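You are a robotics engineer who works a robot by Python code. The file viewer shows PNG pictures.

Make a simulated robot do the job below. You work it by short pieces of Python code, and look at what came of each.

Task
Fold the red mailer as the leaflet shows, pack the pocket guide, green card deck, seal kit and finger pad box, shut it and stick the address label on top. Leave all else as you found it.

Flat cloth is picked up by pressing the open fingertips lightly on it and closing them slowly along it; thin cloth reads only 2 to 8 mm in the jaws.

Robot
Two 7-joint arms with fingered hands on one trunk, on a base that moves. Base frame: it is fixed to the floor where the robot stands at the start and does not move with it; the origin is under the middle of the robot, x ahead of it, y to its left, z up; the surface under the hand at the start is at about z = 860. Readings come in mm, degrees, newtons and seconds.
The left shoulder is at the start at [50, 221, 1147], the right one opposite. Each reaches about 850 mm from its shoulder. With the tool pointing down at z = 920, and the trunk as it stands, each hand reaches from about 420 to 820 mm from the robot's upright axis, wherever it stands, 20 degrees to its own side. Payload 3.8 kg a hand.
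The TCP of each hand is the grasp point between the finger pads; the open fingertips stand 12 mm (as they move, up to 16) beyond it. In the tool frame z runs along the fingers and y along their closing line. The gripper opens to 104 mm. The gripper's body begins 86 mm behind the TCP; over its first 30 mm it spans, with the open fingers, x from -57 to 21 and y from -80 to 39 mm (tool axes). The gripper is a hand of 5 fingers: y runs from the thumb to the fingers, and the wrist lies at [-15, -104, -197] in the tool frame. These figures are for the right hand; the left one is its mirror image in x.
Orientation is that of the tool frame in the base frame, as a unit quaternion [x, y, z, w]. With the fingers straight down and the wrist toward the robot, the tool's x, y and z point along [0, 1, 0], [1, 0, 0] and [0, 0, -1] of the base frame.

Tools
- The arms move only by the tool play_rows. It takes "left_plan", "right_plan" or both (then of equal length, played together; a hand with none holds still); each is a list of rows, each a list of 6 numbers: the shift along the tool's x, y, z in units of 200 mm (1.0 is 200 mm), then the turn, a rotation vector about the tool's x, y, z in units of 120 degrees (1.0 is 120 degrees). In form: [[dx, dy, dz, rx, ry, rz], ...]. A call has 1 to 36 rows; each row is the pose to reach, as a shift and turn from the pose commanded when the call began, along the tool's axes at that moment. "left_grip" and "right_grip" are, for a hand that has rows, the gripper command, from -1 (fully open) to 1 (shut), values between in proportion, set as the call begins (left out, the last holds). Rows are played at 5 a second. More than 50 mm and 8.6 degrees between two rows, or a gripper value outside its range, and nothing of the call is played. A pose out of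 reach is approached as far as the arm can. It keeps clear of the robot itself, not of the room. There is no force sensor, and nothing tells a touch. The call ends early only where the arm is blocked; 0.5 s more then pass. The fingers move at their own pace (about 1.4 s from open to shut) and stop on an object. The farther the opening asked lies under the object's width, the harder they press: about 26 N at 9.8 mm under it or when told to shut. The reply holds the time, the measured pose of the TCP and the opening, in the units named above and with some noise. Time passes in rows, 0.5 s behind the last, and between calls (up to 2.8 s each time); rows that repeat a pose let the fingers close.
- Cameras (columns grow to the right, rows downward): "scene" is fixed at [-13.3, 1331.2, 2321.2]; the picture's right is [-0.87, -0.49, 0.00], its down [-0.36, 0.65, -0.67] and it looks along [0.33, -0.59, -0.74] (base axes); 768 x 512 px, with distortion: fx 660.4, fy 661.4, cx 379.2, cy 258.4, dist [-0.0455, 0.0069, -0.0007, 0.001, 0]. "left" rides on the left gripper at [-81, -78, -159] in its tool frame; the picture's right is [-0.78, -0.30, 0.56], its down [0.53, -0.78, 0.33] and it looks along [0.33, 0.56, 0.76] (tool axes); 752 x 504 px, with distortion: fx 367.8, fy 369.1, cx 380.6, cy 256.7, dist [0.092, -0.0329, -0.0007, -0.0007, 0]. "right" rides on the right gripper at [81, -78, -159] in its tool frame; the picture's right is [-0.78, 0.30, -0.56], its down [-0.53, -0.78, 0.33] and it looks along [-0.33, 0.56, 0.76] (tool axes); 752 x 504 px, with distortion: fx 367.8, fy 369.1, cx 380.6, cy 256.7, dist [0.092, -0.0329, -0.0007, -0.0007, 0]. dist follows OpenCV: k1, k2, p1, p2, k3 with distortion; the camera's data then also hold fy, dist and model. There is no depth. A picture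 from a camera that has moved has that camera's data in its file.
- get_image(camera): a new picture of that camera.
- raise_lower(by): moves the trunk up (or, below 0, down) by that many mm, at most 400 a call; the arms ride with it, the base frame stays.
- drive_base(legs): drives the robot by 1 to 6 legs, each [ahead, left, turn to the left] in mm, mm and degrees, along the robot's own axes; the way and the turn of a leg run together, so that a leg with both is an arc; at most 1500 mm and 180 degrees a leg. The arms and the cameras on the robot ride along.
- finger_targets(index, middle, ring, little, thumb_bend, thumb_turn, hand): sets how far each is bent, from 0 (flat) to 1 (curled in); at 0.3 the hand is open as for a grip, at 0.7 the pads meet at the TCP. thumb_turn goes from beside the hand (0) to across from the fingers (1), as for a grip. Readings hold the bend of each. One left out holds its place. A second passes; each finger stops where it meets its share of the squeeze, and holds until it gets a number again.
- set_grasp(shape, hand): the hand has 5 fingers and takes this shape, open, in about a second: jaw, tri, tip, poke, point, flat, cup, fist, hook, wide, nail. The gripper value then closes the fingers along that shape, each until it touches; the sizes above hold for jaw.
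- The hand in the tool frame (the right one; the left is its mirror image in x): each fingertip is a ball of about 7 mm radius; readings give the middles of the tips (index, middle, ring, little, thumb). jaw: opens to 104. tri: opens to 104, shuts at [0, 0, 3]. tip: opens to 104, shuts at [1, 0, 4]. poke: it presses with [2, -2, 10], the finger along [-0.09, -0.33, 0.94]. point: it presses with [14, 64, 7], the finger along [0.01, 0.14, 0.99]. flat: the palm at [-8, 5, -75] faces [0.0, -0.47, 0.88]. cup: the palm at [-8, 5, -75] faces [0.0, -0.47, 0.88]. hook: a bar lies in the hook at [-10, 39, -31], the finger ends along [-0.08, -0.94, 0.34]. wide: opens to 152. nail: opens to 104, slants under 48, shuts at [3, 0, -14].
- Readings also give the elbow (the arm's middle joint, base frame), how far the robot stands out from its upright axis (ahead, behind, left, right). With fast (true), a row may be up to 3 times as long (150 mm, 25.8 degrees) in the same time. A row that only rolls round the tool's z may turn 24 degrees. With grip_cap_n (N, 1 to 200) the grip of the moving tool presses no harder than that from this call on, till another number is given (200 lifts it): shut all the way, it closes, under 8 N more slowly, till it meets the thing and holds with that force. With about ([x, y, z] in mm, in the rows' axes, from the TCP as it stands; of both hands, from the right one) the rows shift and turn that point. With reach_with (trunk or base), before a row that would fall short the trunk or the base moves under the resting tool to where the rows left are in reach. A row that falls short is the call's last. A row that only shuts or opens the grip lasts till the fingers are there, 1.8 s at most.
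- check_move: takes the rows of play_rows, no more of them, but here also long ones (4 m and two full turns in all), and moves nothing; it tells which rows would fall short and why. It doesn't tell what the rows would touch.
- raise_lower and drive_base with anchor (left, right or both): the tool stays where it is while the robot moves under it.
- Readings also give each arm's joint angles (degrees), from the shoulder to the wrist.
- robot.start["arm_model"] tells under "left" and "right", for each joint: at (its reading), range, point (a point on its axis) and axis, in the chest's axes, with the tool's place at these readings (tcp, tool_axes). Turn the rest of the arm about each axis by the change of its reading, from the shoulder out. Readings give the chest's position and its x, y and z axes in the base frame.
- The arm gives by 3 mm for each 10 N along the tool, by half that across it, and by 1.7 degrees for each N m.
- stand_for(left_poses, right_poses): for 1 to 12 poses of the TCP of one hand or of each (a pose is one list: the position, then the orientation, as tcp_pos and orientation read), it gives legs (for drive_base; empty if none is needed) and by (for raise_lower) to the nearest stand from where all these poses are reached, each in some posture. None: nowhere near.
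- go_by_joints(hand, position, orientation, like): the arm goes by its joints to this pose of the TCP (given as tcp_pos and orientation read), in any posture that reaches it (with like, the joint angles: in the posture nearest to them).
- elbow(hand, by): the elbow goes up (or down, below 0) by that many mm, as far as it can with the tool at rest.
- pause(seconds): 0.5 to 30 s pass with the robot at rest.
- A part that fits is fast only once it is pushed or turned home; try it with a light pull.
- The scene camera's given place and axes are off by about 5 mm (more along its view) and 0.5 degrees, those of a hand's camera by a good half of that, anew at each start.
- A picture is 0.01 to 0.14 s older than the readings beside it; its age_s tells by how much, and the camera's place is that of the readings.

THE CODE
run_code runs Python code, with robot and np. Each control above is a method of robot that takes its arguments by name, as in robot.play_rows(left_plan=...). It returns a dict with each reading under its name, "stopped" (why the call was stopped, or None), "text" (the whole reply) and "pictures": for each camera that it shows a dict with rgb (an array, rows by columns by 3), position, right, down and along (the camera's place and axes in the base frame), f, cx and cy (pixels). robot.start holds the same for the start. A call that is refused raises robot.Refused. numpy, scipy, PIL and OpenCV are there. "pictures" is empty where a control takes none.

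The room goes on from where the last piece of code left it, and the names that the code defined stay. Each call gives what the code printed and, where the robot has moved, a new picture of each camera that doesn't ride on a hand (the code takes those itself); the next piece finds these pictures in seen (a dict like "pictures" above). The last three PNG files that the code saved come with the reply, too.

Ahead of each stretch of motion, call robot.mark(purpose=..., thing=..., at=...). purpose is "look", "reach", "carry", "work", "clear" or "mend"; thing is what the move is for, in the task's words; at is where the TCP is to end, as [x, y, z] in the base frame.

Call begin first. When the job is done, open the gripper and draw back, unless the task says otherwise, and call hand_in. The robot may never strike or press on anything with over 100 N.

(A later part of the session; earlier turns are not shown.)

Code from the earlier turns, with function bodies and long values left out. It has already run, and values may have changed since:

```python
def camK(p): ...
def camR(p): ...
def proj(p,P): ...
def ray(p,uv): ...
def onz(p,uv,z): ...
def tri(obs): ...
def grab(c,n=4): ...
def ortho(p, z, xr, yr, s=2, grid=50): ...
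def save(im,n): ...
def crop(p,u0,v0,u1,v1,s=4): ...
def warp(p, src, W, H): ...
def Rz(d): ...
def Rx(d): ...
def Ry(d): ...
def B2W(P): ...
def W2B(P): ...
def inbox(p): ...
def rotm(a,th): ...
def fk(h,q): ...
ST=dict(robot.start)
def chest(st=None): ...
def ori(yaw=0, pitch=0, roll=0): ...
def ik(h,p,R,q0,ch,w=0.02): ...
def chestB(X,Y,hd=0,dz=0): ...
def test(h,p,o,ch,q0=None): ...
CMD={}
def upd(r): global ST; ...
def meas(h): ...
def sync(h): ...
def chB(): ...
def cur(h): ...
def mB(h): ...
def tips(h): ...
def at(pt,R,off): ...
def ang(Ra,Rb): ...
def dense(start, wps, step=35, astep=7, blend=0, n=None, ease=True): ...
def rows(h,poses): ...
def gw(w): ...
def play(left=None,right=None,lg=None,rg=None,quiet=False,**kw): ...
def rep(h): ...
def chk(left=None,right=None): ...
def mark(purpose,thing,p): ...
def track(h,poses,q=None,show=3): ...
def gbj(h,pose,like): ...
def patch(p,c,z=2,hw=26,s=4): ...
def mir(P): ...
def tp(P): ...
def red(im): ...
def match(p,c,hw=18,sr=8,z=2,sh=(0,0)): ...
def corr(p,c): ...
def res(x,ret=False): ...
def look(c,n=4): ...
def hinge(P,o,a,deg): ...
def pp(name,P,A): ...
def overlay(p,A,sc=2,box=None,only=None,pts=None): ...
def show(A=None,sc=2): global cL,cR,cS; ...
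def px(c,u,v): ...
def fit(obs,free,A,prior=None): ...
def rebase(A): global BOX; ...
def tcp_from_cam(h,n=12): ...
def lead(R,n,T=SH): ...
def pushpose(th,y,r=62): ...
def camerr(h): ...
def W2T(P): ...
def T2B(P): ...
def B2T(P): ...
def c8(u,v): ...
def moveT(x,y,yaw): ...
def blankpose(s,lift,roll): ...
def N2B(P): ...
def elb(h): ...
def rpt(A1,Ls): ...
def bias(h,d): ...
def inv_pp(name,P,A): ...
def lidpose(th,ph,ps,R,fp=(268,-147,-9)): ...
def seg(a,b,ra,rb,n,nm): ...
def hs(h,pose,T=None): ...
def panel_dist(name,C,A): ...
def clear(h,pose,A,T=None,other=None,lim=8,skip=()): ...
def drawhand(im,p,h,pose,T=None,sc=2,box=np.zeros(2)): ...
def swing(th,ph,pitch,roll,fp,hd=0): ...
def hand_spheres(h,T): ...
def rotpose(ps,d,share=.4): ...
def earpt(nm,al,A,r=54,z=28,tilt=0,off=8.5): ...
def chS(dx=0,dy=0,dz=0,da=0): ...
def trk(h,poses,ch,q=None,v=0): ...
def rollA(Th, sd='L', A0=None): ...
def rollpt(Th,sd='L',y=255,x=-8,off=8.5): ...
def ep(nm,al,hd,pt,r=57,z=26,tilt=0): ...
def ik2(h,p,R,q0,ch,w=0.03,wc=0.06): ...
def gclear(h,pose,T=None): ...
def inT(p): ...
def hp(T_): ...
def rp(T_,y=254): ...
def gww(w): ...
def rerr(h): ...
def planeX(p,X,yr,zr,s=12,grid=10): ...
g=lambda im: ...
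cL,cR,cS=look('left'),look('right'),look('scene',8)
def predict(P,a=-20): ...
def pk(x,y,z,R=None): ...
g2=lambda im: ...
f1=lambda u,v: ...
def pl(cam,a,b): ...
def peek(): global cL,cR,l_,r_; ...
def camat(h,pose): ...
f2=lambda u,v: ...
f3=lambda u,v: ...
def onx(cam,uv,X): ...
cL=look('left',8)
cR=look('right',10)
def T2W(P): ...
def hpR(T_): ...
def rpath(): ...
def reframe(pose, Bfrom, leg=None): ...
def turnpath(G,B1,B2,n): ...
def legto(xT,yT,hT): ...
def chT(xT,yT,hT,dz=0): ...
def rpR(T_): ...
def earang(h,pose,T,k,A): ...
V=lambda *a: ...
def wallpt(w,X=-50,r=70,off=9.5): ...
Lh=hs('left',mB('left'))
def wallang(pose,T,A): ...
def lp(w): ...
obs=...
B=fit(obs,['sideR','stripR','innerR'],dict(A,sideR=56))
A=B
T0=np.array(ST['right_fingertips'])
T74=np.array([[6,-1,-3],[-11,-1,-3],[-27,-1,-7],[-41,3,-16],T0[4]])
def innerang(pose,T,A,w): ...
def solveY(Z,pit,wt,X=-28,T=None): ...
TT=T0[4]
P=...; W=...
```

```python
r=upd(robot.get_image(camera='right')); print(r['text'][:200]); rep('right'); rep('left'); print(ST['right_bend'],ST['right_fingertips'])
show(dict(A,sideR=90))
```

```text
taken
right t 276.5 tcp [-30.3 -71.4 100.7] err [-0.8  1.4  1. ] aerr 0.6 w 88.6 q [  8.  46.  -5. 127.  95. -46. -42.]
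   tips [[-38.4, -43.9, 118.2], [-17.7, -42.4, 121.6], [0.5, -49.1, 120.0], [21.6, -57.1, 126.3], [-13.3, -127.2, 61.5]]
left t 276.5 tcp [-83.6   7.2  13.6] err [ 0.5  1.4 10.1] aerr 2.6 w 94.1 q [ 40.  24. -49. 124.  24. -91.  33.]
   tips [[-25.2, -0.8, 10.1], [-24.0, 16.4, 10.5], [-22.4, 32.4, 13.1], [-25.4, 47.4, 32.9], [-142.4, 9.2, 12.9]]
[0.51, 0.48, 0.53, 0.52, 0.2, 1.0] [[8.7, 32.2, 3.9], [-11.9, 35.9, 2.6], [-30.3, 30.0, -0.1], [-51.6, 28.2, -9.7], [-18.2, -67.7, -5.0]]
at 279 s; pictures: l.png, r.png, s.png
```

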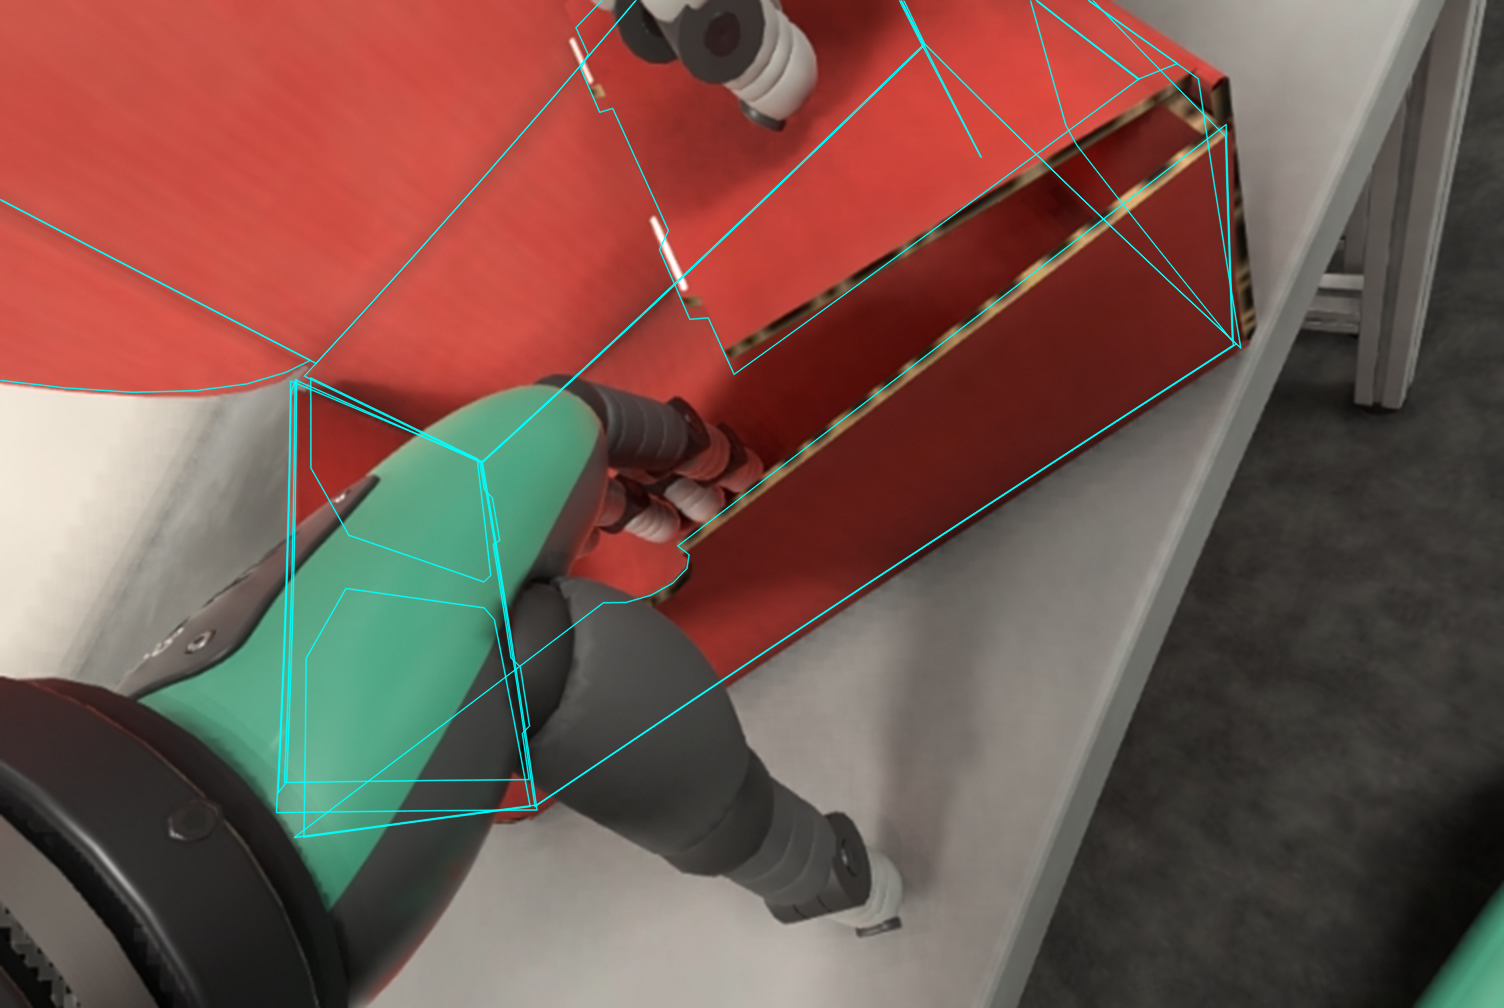

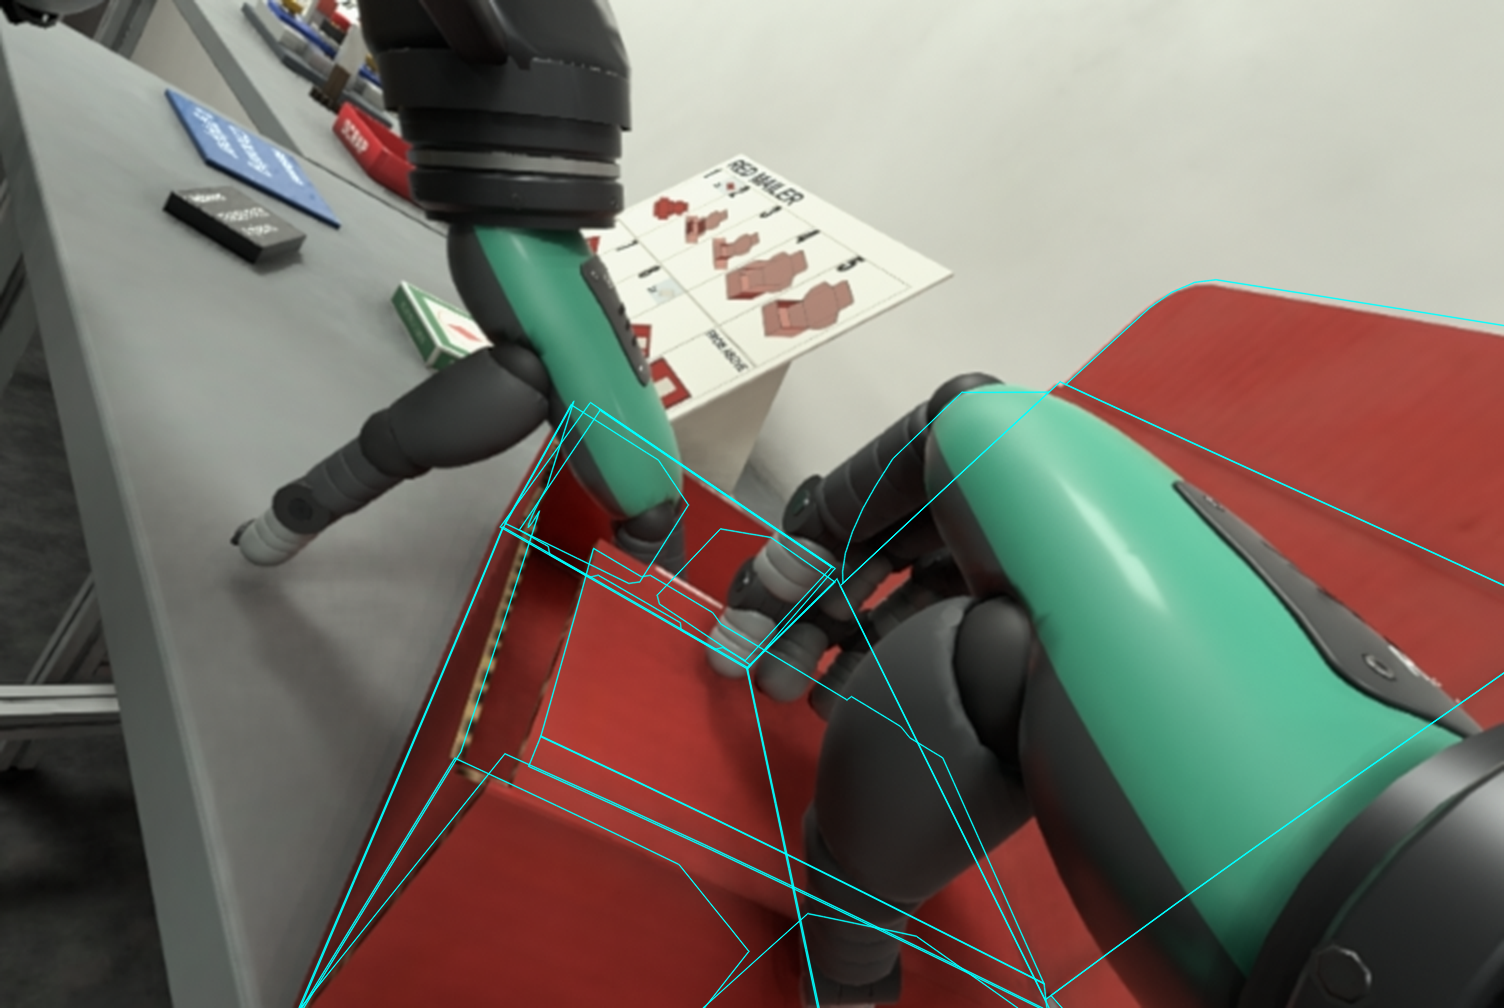

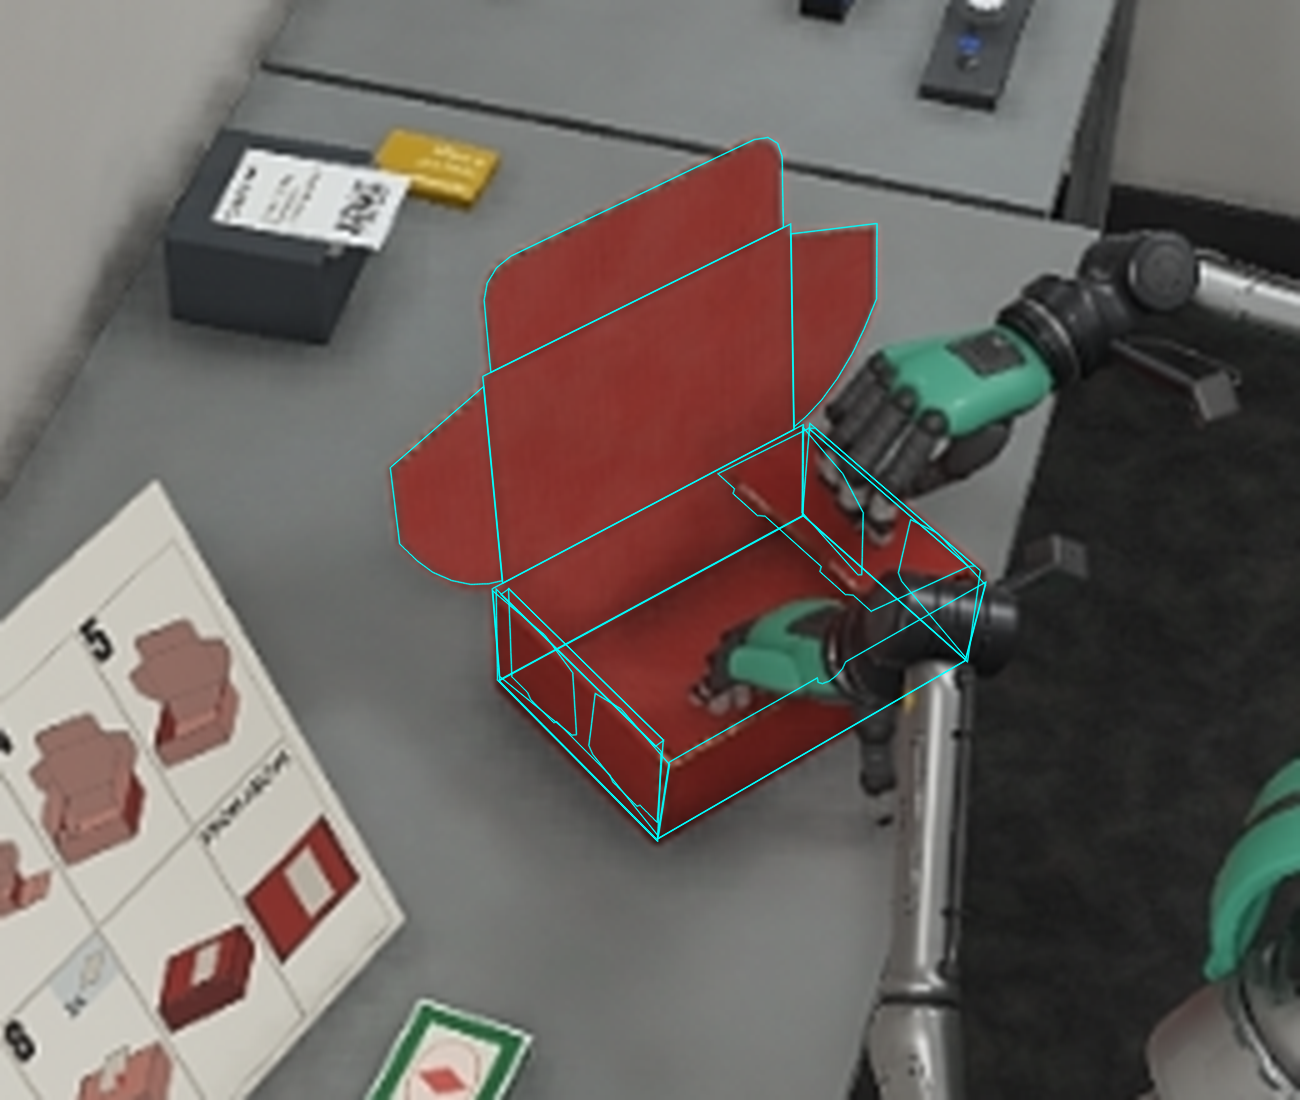

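```python
import re,ast
def tipsnow(h):
    t=robot.check_move(**{h+'_plan':[[0,0,0,0,0,0]]})['text']
    T=np.array(ast.literal_eval(re.search(r'\(base frame\): (\[\[.*\]\])',t).group(1)))
    p,R=CMD[h]; return (T-p)@R, W2B(T)
Tn,Tb=tipsnow('right'); print(Tn.round(1),Tb.round(1))
```

```text
[[  5.1  -1.4  -2.9]
 [-10.1  -0.4  -3.4]
 [-27.1   0.1  -5.6]
 [-43.3  10.1 -12.8]
 [-40.6 -59.6 -13.9]] [[ -34.6  -75.6  101. ]
 [ -19.4  -75.5  102. ]
 [  -2.5  -76.8  104. ]
 [  13.8  -74.   116. ]
 [  10.2 -128.    72. ]]
at 282 s; pictures: scene
```

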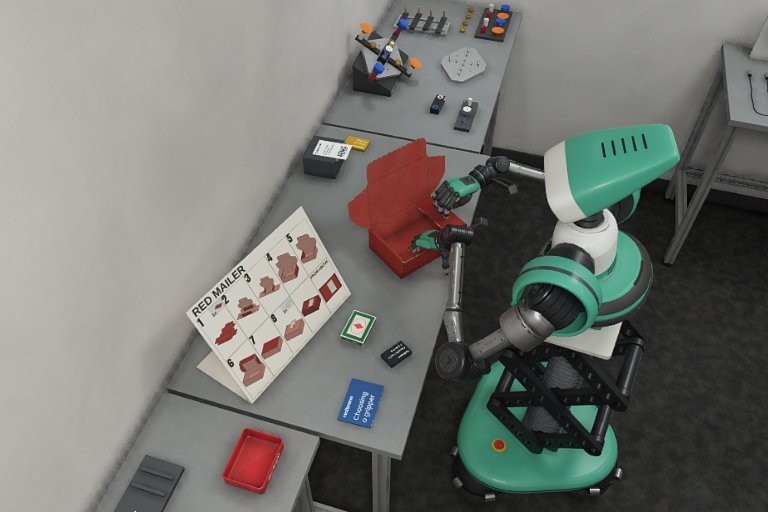

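```python
for Z,pit in((100,40),(85,30),(70,20),(55,12),(43,8),(32,8),(24,10)):
    Y=solveY(Z,pit,90,T=Tn);q=(V(-28,Y,Z),ori(89,pit))
    print(Z,pit,round(Y,1),'thumb',(q[0]+q[1]@Tn[4]).round(),'tip',(q[0]+q[1]@Tn[1]).round(),wallang(q,Tn,A)[1:],innerang(q,Tn,A,90))
```

```text
100 40 -73.3 thumb [  12. -129.   72.] tip [-18. -76. 102.] (np.str_('thumbT'), 'sideR') (np.float64(76.0), np.str_('indexT'), [-40.0, 101.0])
85 30 -70.2 thumb [  12. -129.   67.] tip [-18. -73.  88.] (np.str_('thumbM'), 'sideR') (np.float64(95.0), np.str_('indexT'), [-37.0, 75.0])
70 20 -71.6 thumb [  12. -133.   63.] tip [-18. -73.  73.] (np.str_('thumbM'), 'sideR') (np.float64(115.0), np.str_('indexT'), [-44.0, 48.0])
55 12 -75.6 thumb [  12. -137.   56.] tip [-18. -77.  58.] (np.str_('thumbM'), 'sideR') (np.float64(134.0), np.str_('indexT'), [-58.0, 26.0])
43 8 -80.3 thumb [  12. -142.   48.] tip [-18. -81.  46.] (np.str_('thumbM'), 'sideR') (np.float64(148.0), np.str_('indexT'), [-72.0, 14.0])
32 8 -88.8 thumb [  12. -150.   37.] tip [-18. -90.  35.] (np.str_('thumbB'), 'sideR') (np.float64(163.0), np.str_('indexT'), [-91.0, 5.0])
24 10 -89.9 thumb [  12. -152.   27.] tip [-18. -91.  27.] (np.str_('thumbB'), 'sideR') (np.float64(167.0), np.str_('indexT'), [-96.0, 4.0])
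at 282 s; pictures: none, as the robot has not moved
```

```python
W=[(V(-28,Y,Z),ori(89,pit)) for Y,Z,pit in((-70.5,85,30),(-71.5,70,21),(-76,55,13),(-82,43,10))]
P=dense(cur('right'),W,step=9,astep=4.5,blend=0.3)
mark('work','right inner wall of the mailer',P[-1][0])
play(right=P); rep('left'); print(ST['right_bend'],ST['right_fingertips'])
show(dict(A,sideR=90,stripR=80,innerR=68))
```

```text
right t 283.8 tcp [-27.3 -81.   43.6] err [0.7 1.  0.6] aerr 0.2 w 58.4 q [ 30.  51. -26. 124.  74. -66. -19.]
   tips [[-33.4, -82.6, 43.4], [-16.8, -82.3, 45.0], [-0.5, -82.3, 48.4], [15.7, -74.8, 57.6], [11.4, -141.0, 45.4]]
left t 283.8 tcp [-83.9   7.3  14. ] err [ 0.2  1.4 10.5] aerr 2.6 w 95.1 q [ 40.  24. -49. 124.  24. -91.  33.]
   tips [[-25.6, -0.7, 10.5], [-25.2, 16.7, 9.6], [-22.8, 32.5, 13.5], [-25.8, 47.5, 33.3], [-142.8, 9.2, 13.3]]
[0.73, 0.73, 0.73, 0.7, 0.23, 1.0] [[6.0, -1.7, -0.1], [-10.6, -0.8, -1.5], [-26.9, 0.0, -4.8], [-43.0, 9.3, -12.5], [-39.8, -58.1, -12.0]]
at 284 s; pictures: scene, l.png, r.png, s.png
```

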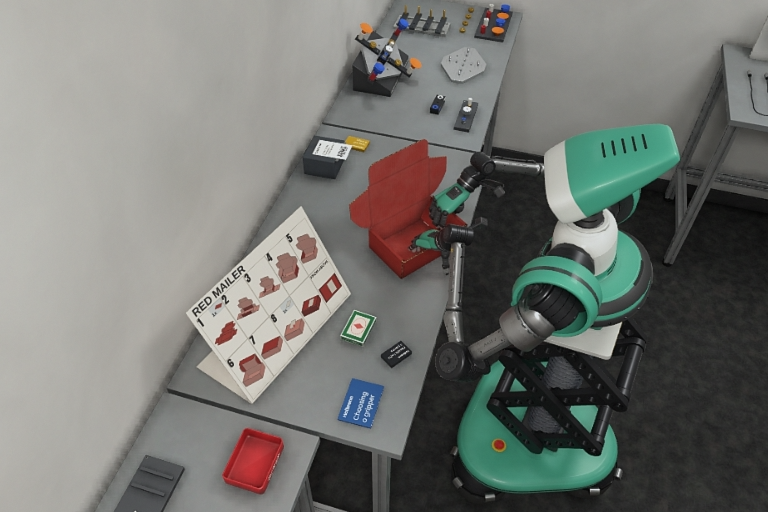

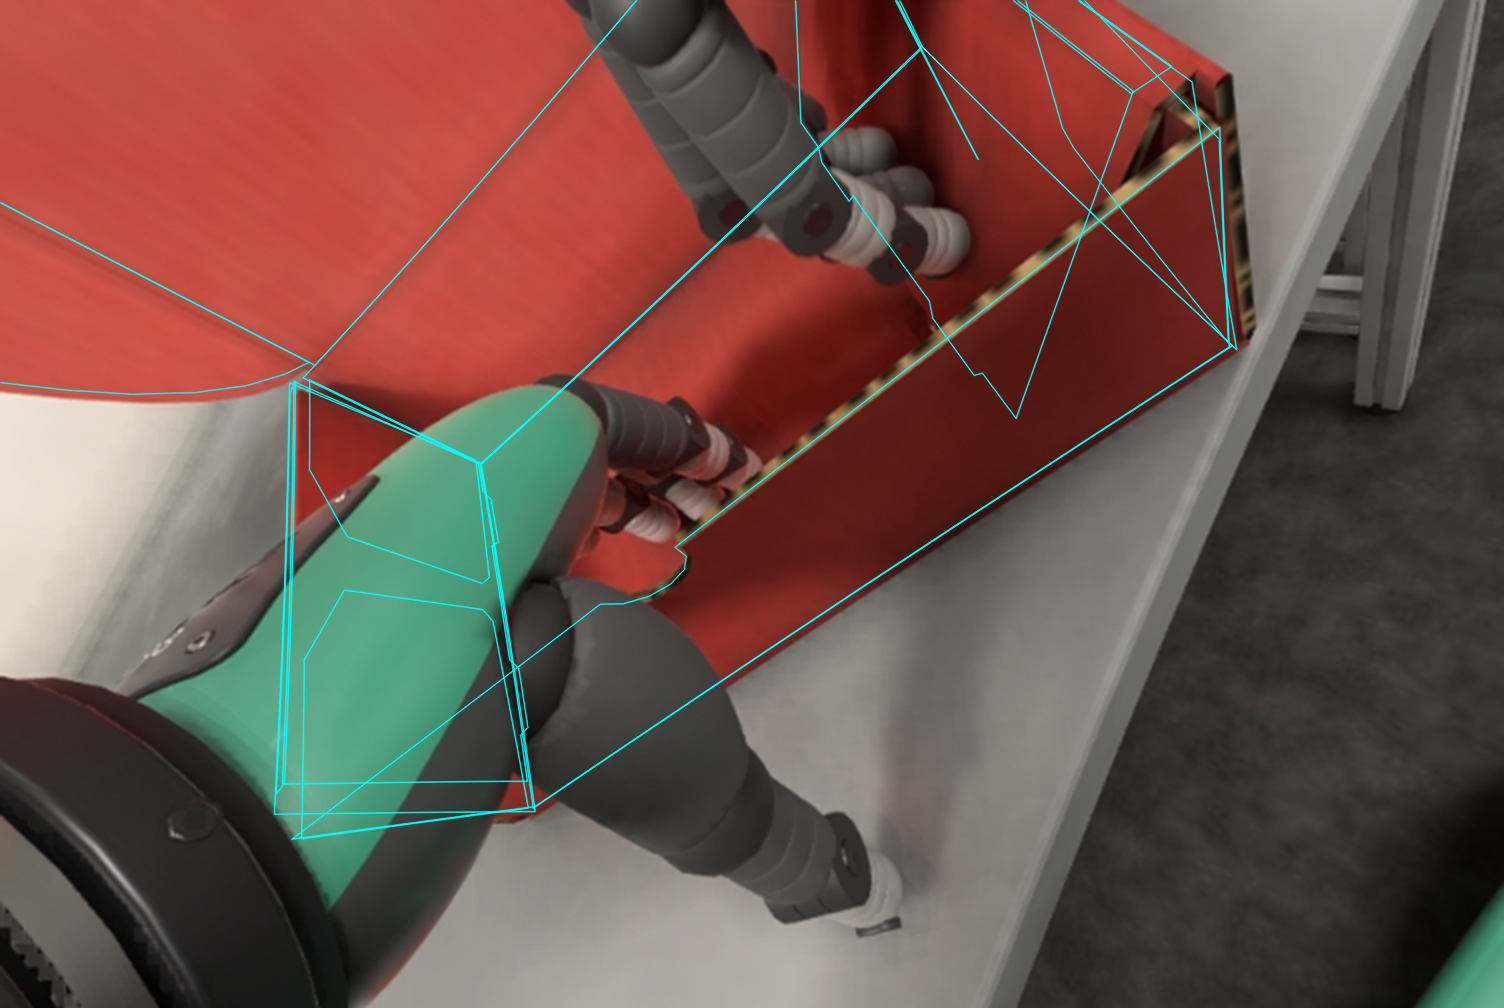

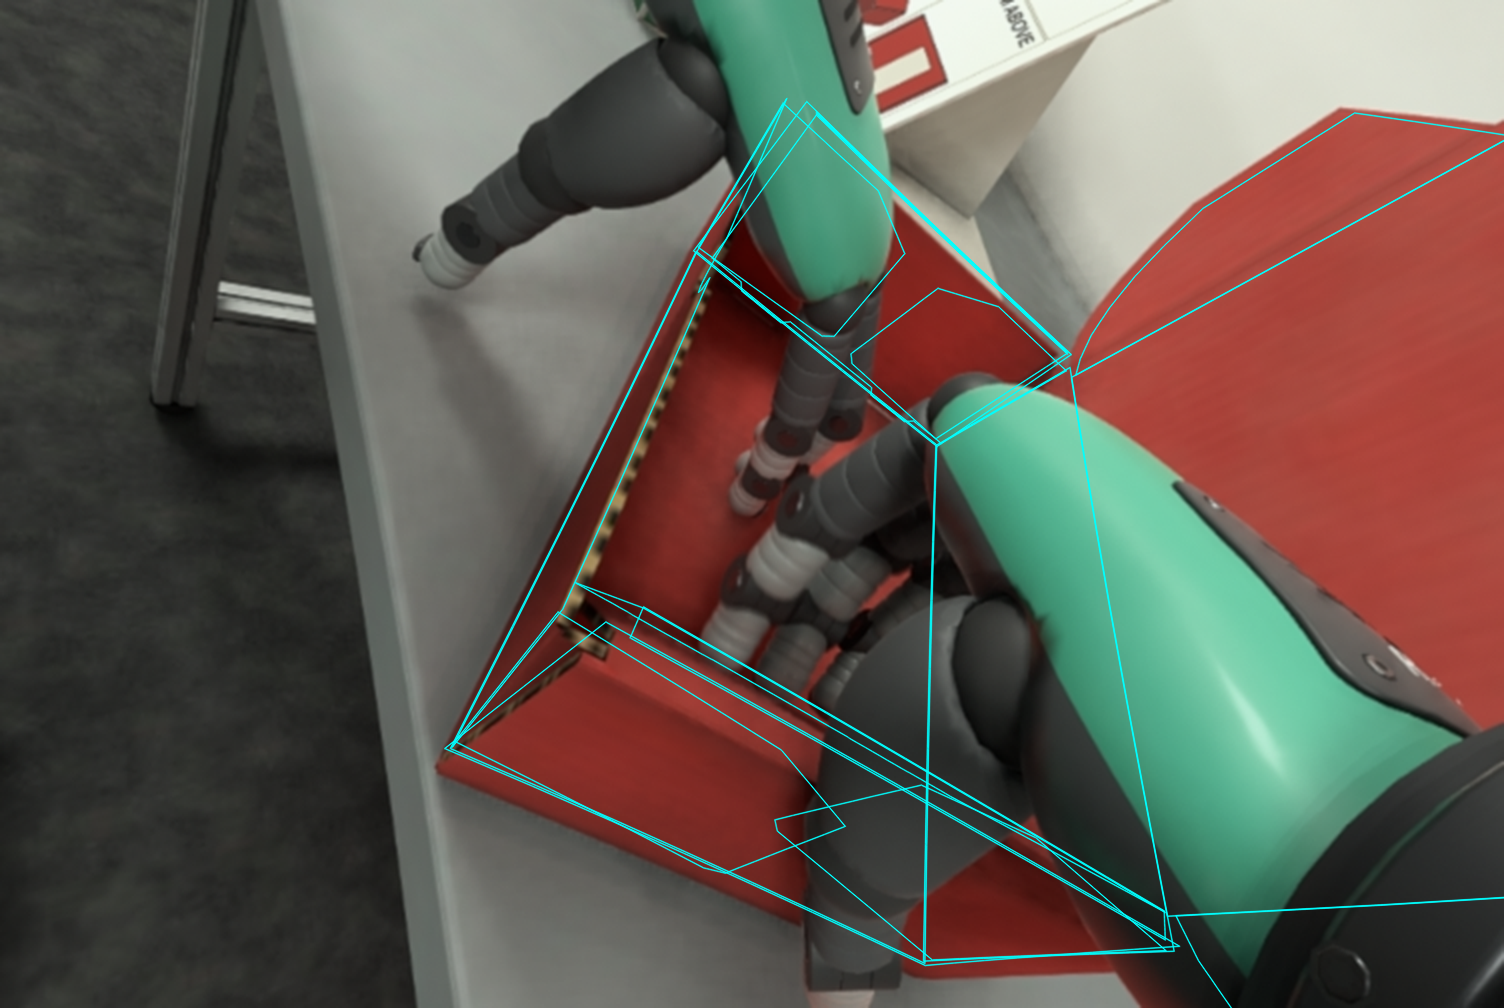

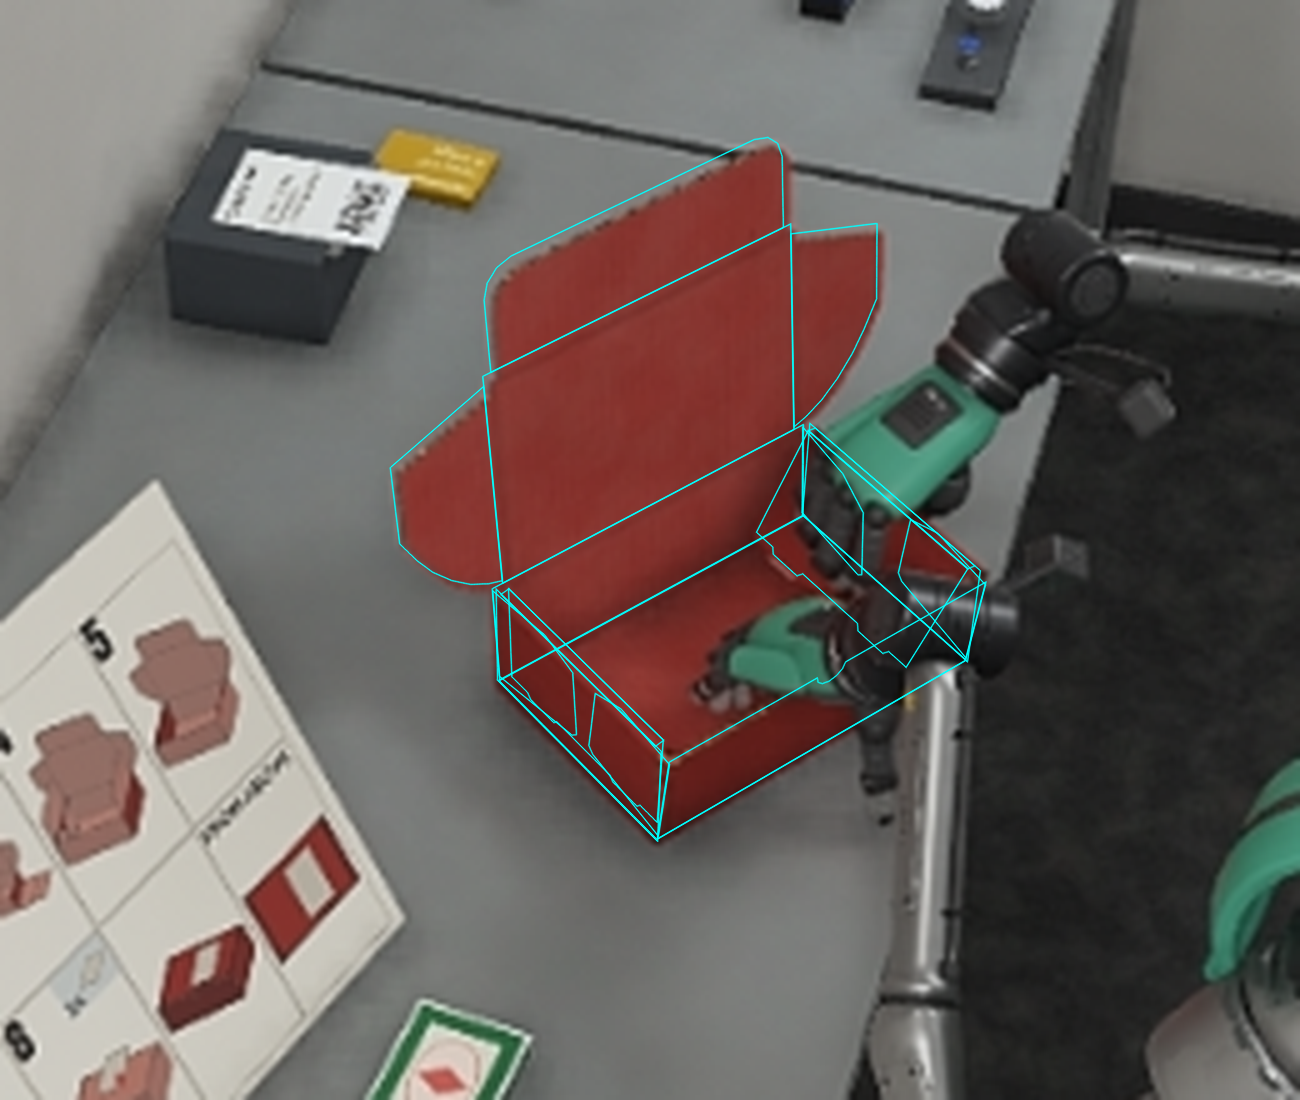

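```python
W=[(V(-27,-90,33),ori(89,10)),(V(-26,-94,24),ori(90,13))]
P=dense(cur('right'),W,step=7,astep=4.5,blend=0.3)
mark('work','right inner wall of the mailer',P[-1][0])
play(right=P)
r=upd(robot.finger_targets(index=.80,middle=.80,ring=.80,little=.76,hand='right')); rep('right'); rep('left'); print(ST['right_bend'],ST['right_fingertips'])
show(dict(A,sideR=90,stripR=80,innerR=98))
```

```text
right t 285.9 tcp [-25.8 -89.3  26.2] err [0.2 4.7 2.2] aerr 0.3 w 58.3 q [ 24.  53. -22. 123.  78. -60. -25.]
   tips [[-30.6, -91.4, 26.1], [-14.6, -90.4, 29.3], [0.3, -89.1, 31.6], [17.2, -83.3, 40.6], [13.8, -148.8, 24.7]]
right t 287.2 tcp [-24.9 -89.4  24.7] err [1.1 4.6 0.7] aerr 0.2 w 53.4 q [ 24.  53. -23. 123.  78. -60. -26.]
   tips [[-29.9, -97.4, 28.9], [-15.2, -97.6, 29.7], [0.9, -98.4, 35.3], [13.5, -95.6, 43.8], [15.1, -148.7, 23.4]]
left t 287.2 tcp [-84.7   3.6  16.5] err [-0.6 -2.3 13. ] aerr 2.6 w 95.2 q [ 40.  24. -49. 124.  25. -91.  33.]
   tips [[-26.5, -5.5, 13.0], [-25.4, 10.3, 12.5], [-23.1, 27.7, 15.7], [-25.8, 42.9, 35.3], [-143.5, 6.5, 15.8]]
[0.76, 0.76, 0.76, 0.76, 0.3, 1.0] [[5.1, -6.8, -5.9], [-9.7, -6.8, -6.7], [-25.8, -6.4, -12.3], [-38.4, -1.8, -20.0], [-39.8, -58.1, -12.0]]
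at 288 s; pictures: scene, l.png, r.png, s.png
```

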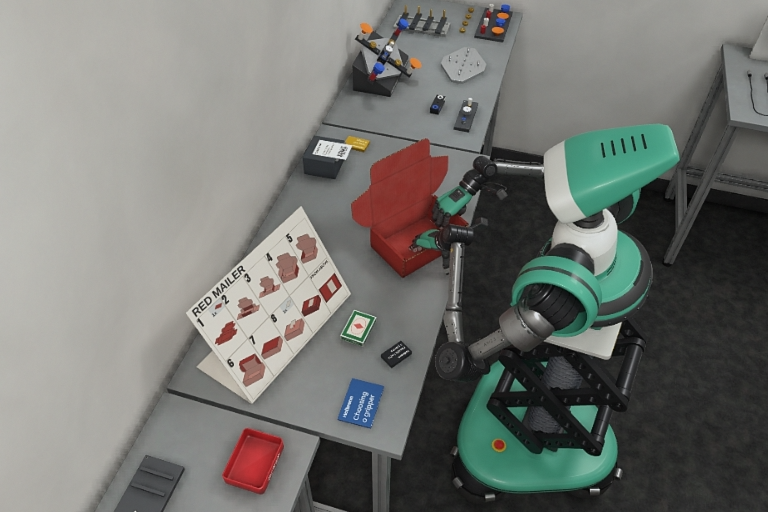

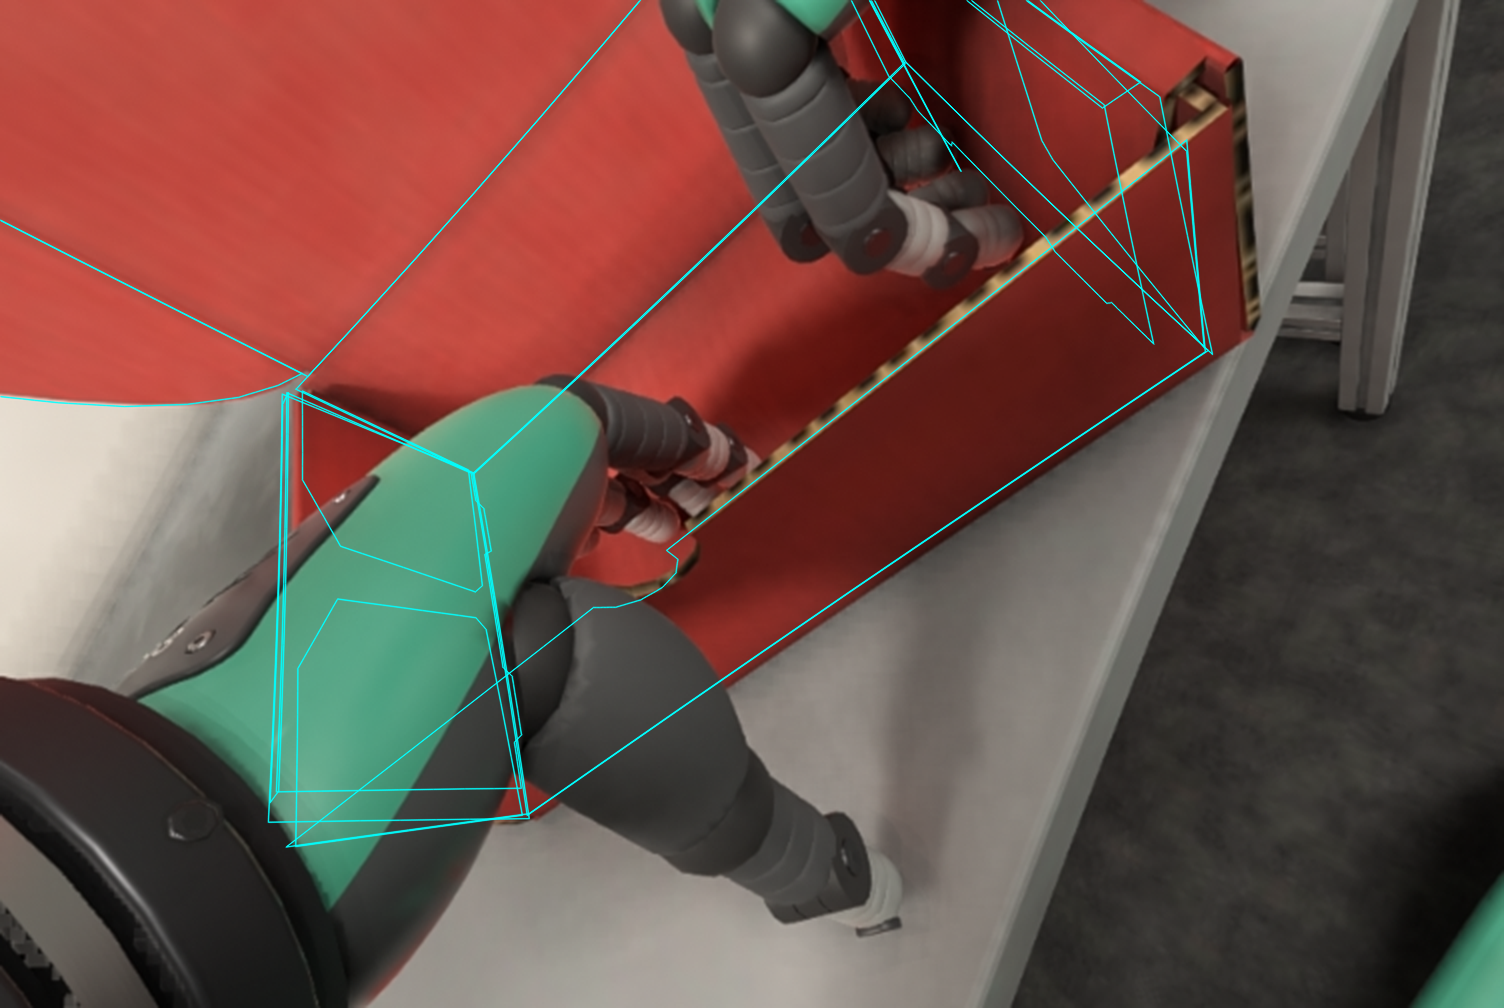

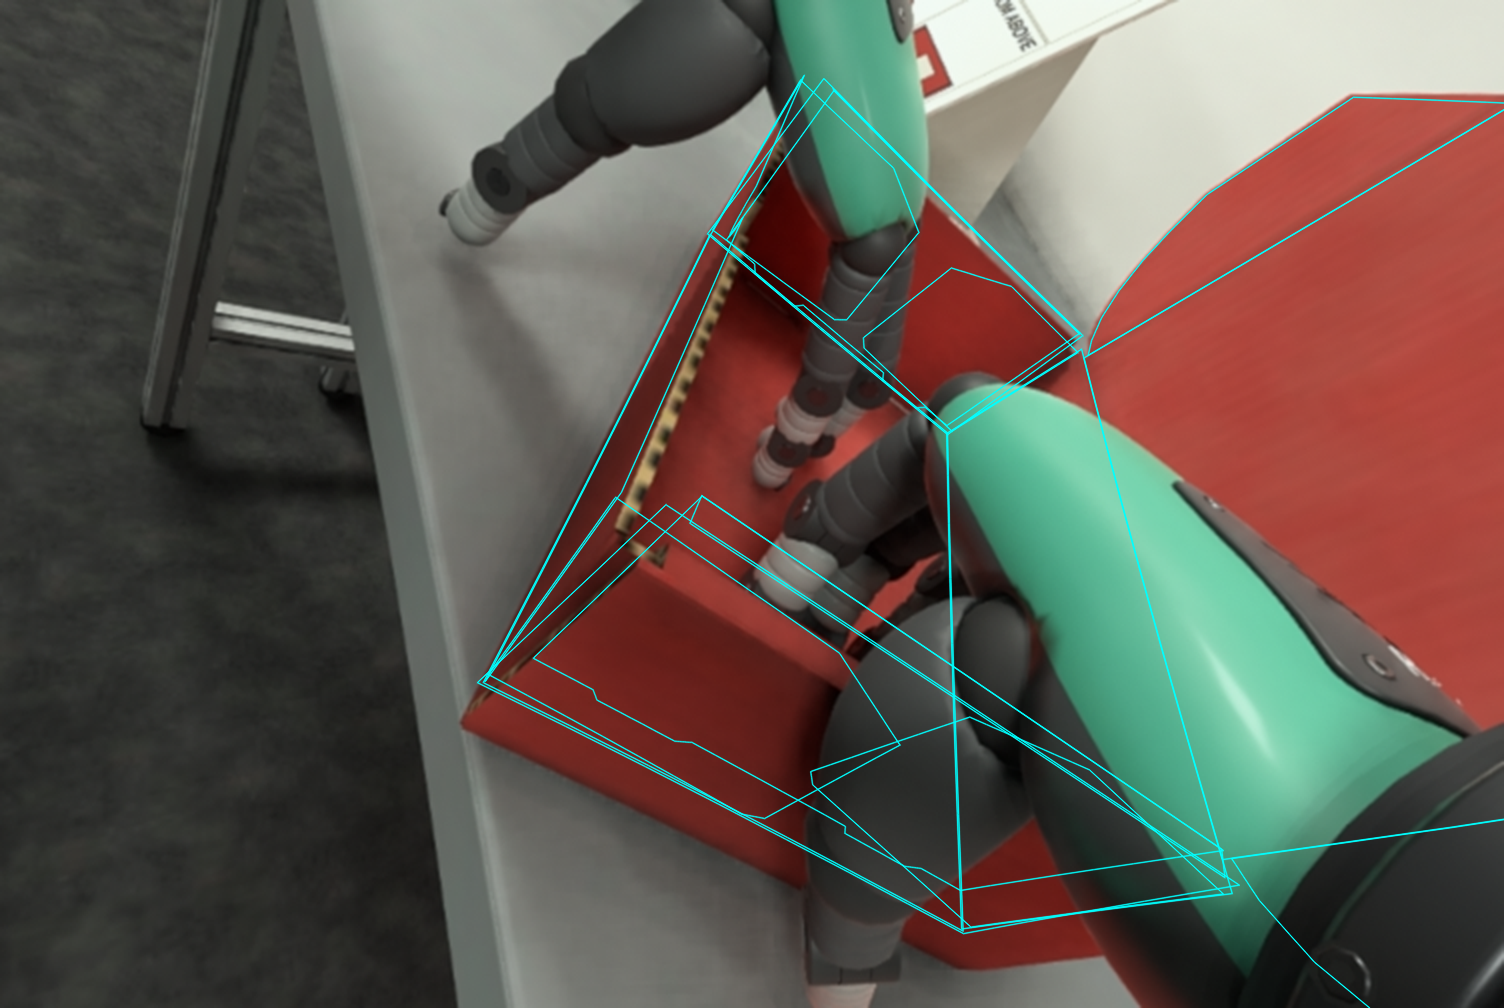

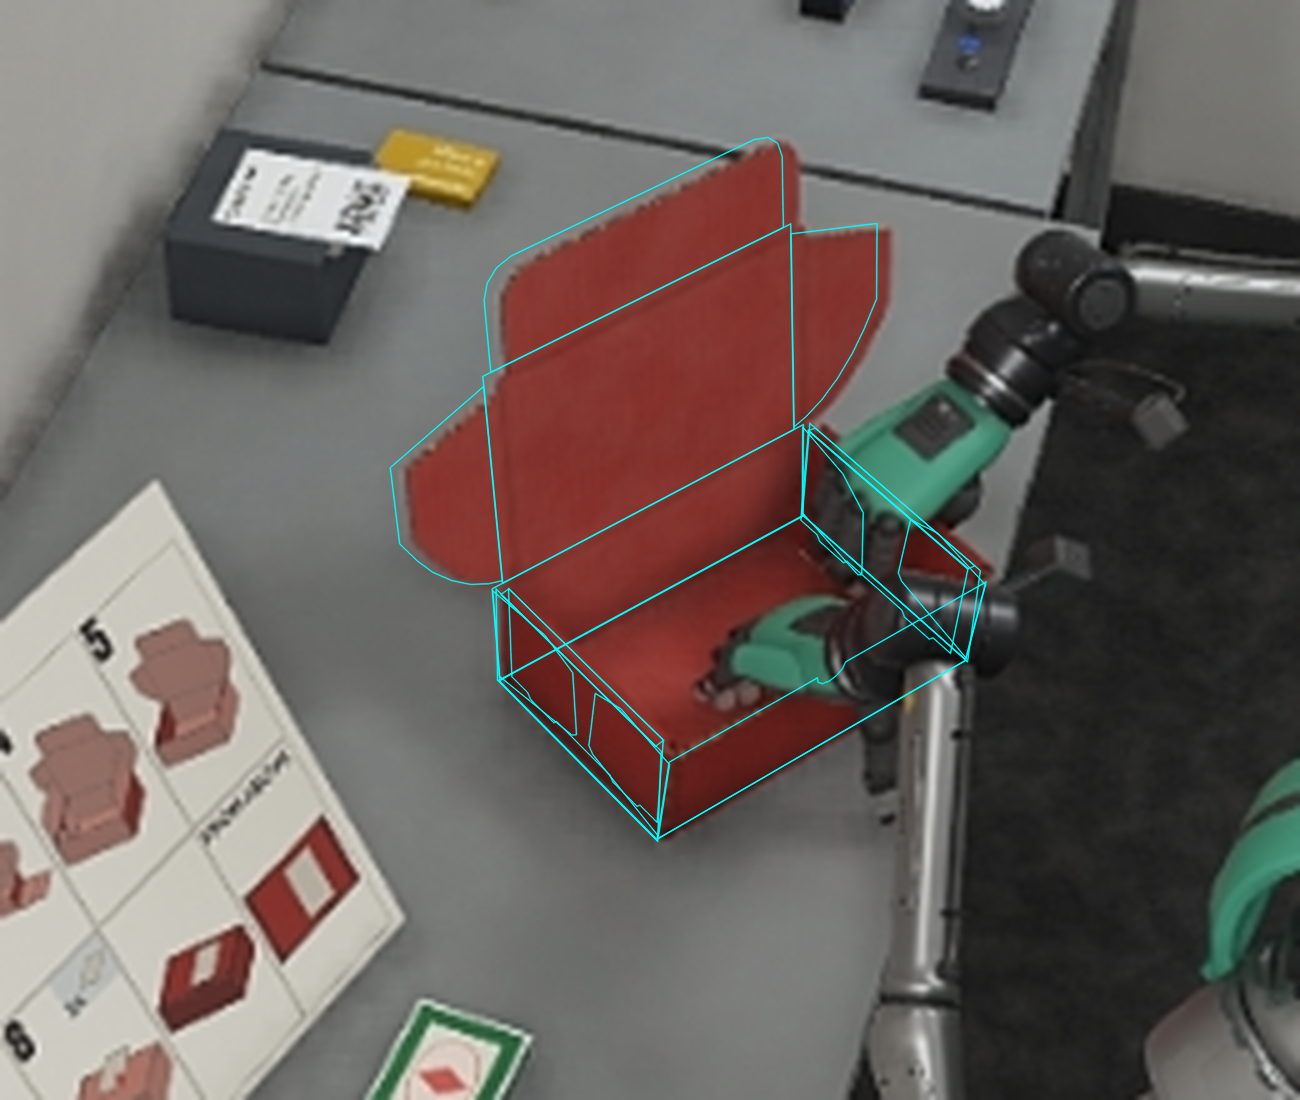

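```python
show(None)
obs=[('s','dustR',(273,-176.5),(890,230)),('s','dustL',(273,176.5),(404,472)),
('l','base',(-77.5,-119),(1246,338)),('l','front',(-152,-118),(1226,104)),('l','back',(151.5,118),(309,388)),('l','front',(-152,-10.5),(686,527)),
('r','front',(-152,-118),(624,531)),('r','base',(-78.5,-122),(462,727)),('r','base',(78.5,-122),(960,968)),('r','dustL',(273,176.5),(1352,94))]
B=fit(obs,['dx','dy','yaw','front','back'],dict(A,sideR=90,stripR=80,innerR=85))
save(crop(cL,480,0,680,200,6),'l'); save(crop(cS,415,190,485,250,18),'s'); save(crop(cR,200,220,460,400,5),'r')
print(tipsnow('right'))
```

```text
{'dx': -0.1, 'dy': -5.1, 'yaw': -0.1, 'front': 86.1, 'back': 86.7} res [-0.2 -1.2 -0.3 -0.8  0.3 -1.8  1.3 -2.6 -2.  -3.7 -0.6  0.   1.  -6.2 -0.7 -7.5  3.4 -1.3  1.2 -2.4]
(array([[  5.23,  -9.01, -13.37],
       [-10.11,  -7.6 ,  -8.94],
       [-25.23,  -8.3 , -15.26],
       [-37.54,  -2.3 , -22.08],
       [-39.83, -58.18, -13.43]]), array([[ -31.23, -105.78,   35.  ],
       [ -15.89, -103.42,   31.  ],
       [  -0.77, -105.52,   37.  ],
       [  11.54, -101.21,   45.  ],
       [  13.83, -153.71,   24.  ]]))
at 292 s; pictures: scene, l.png, s.png, r.png
```

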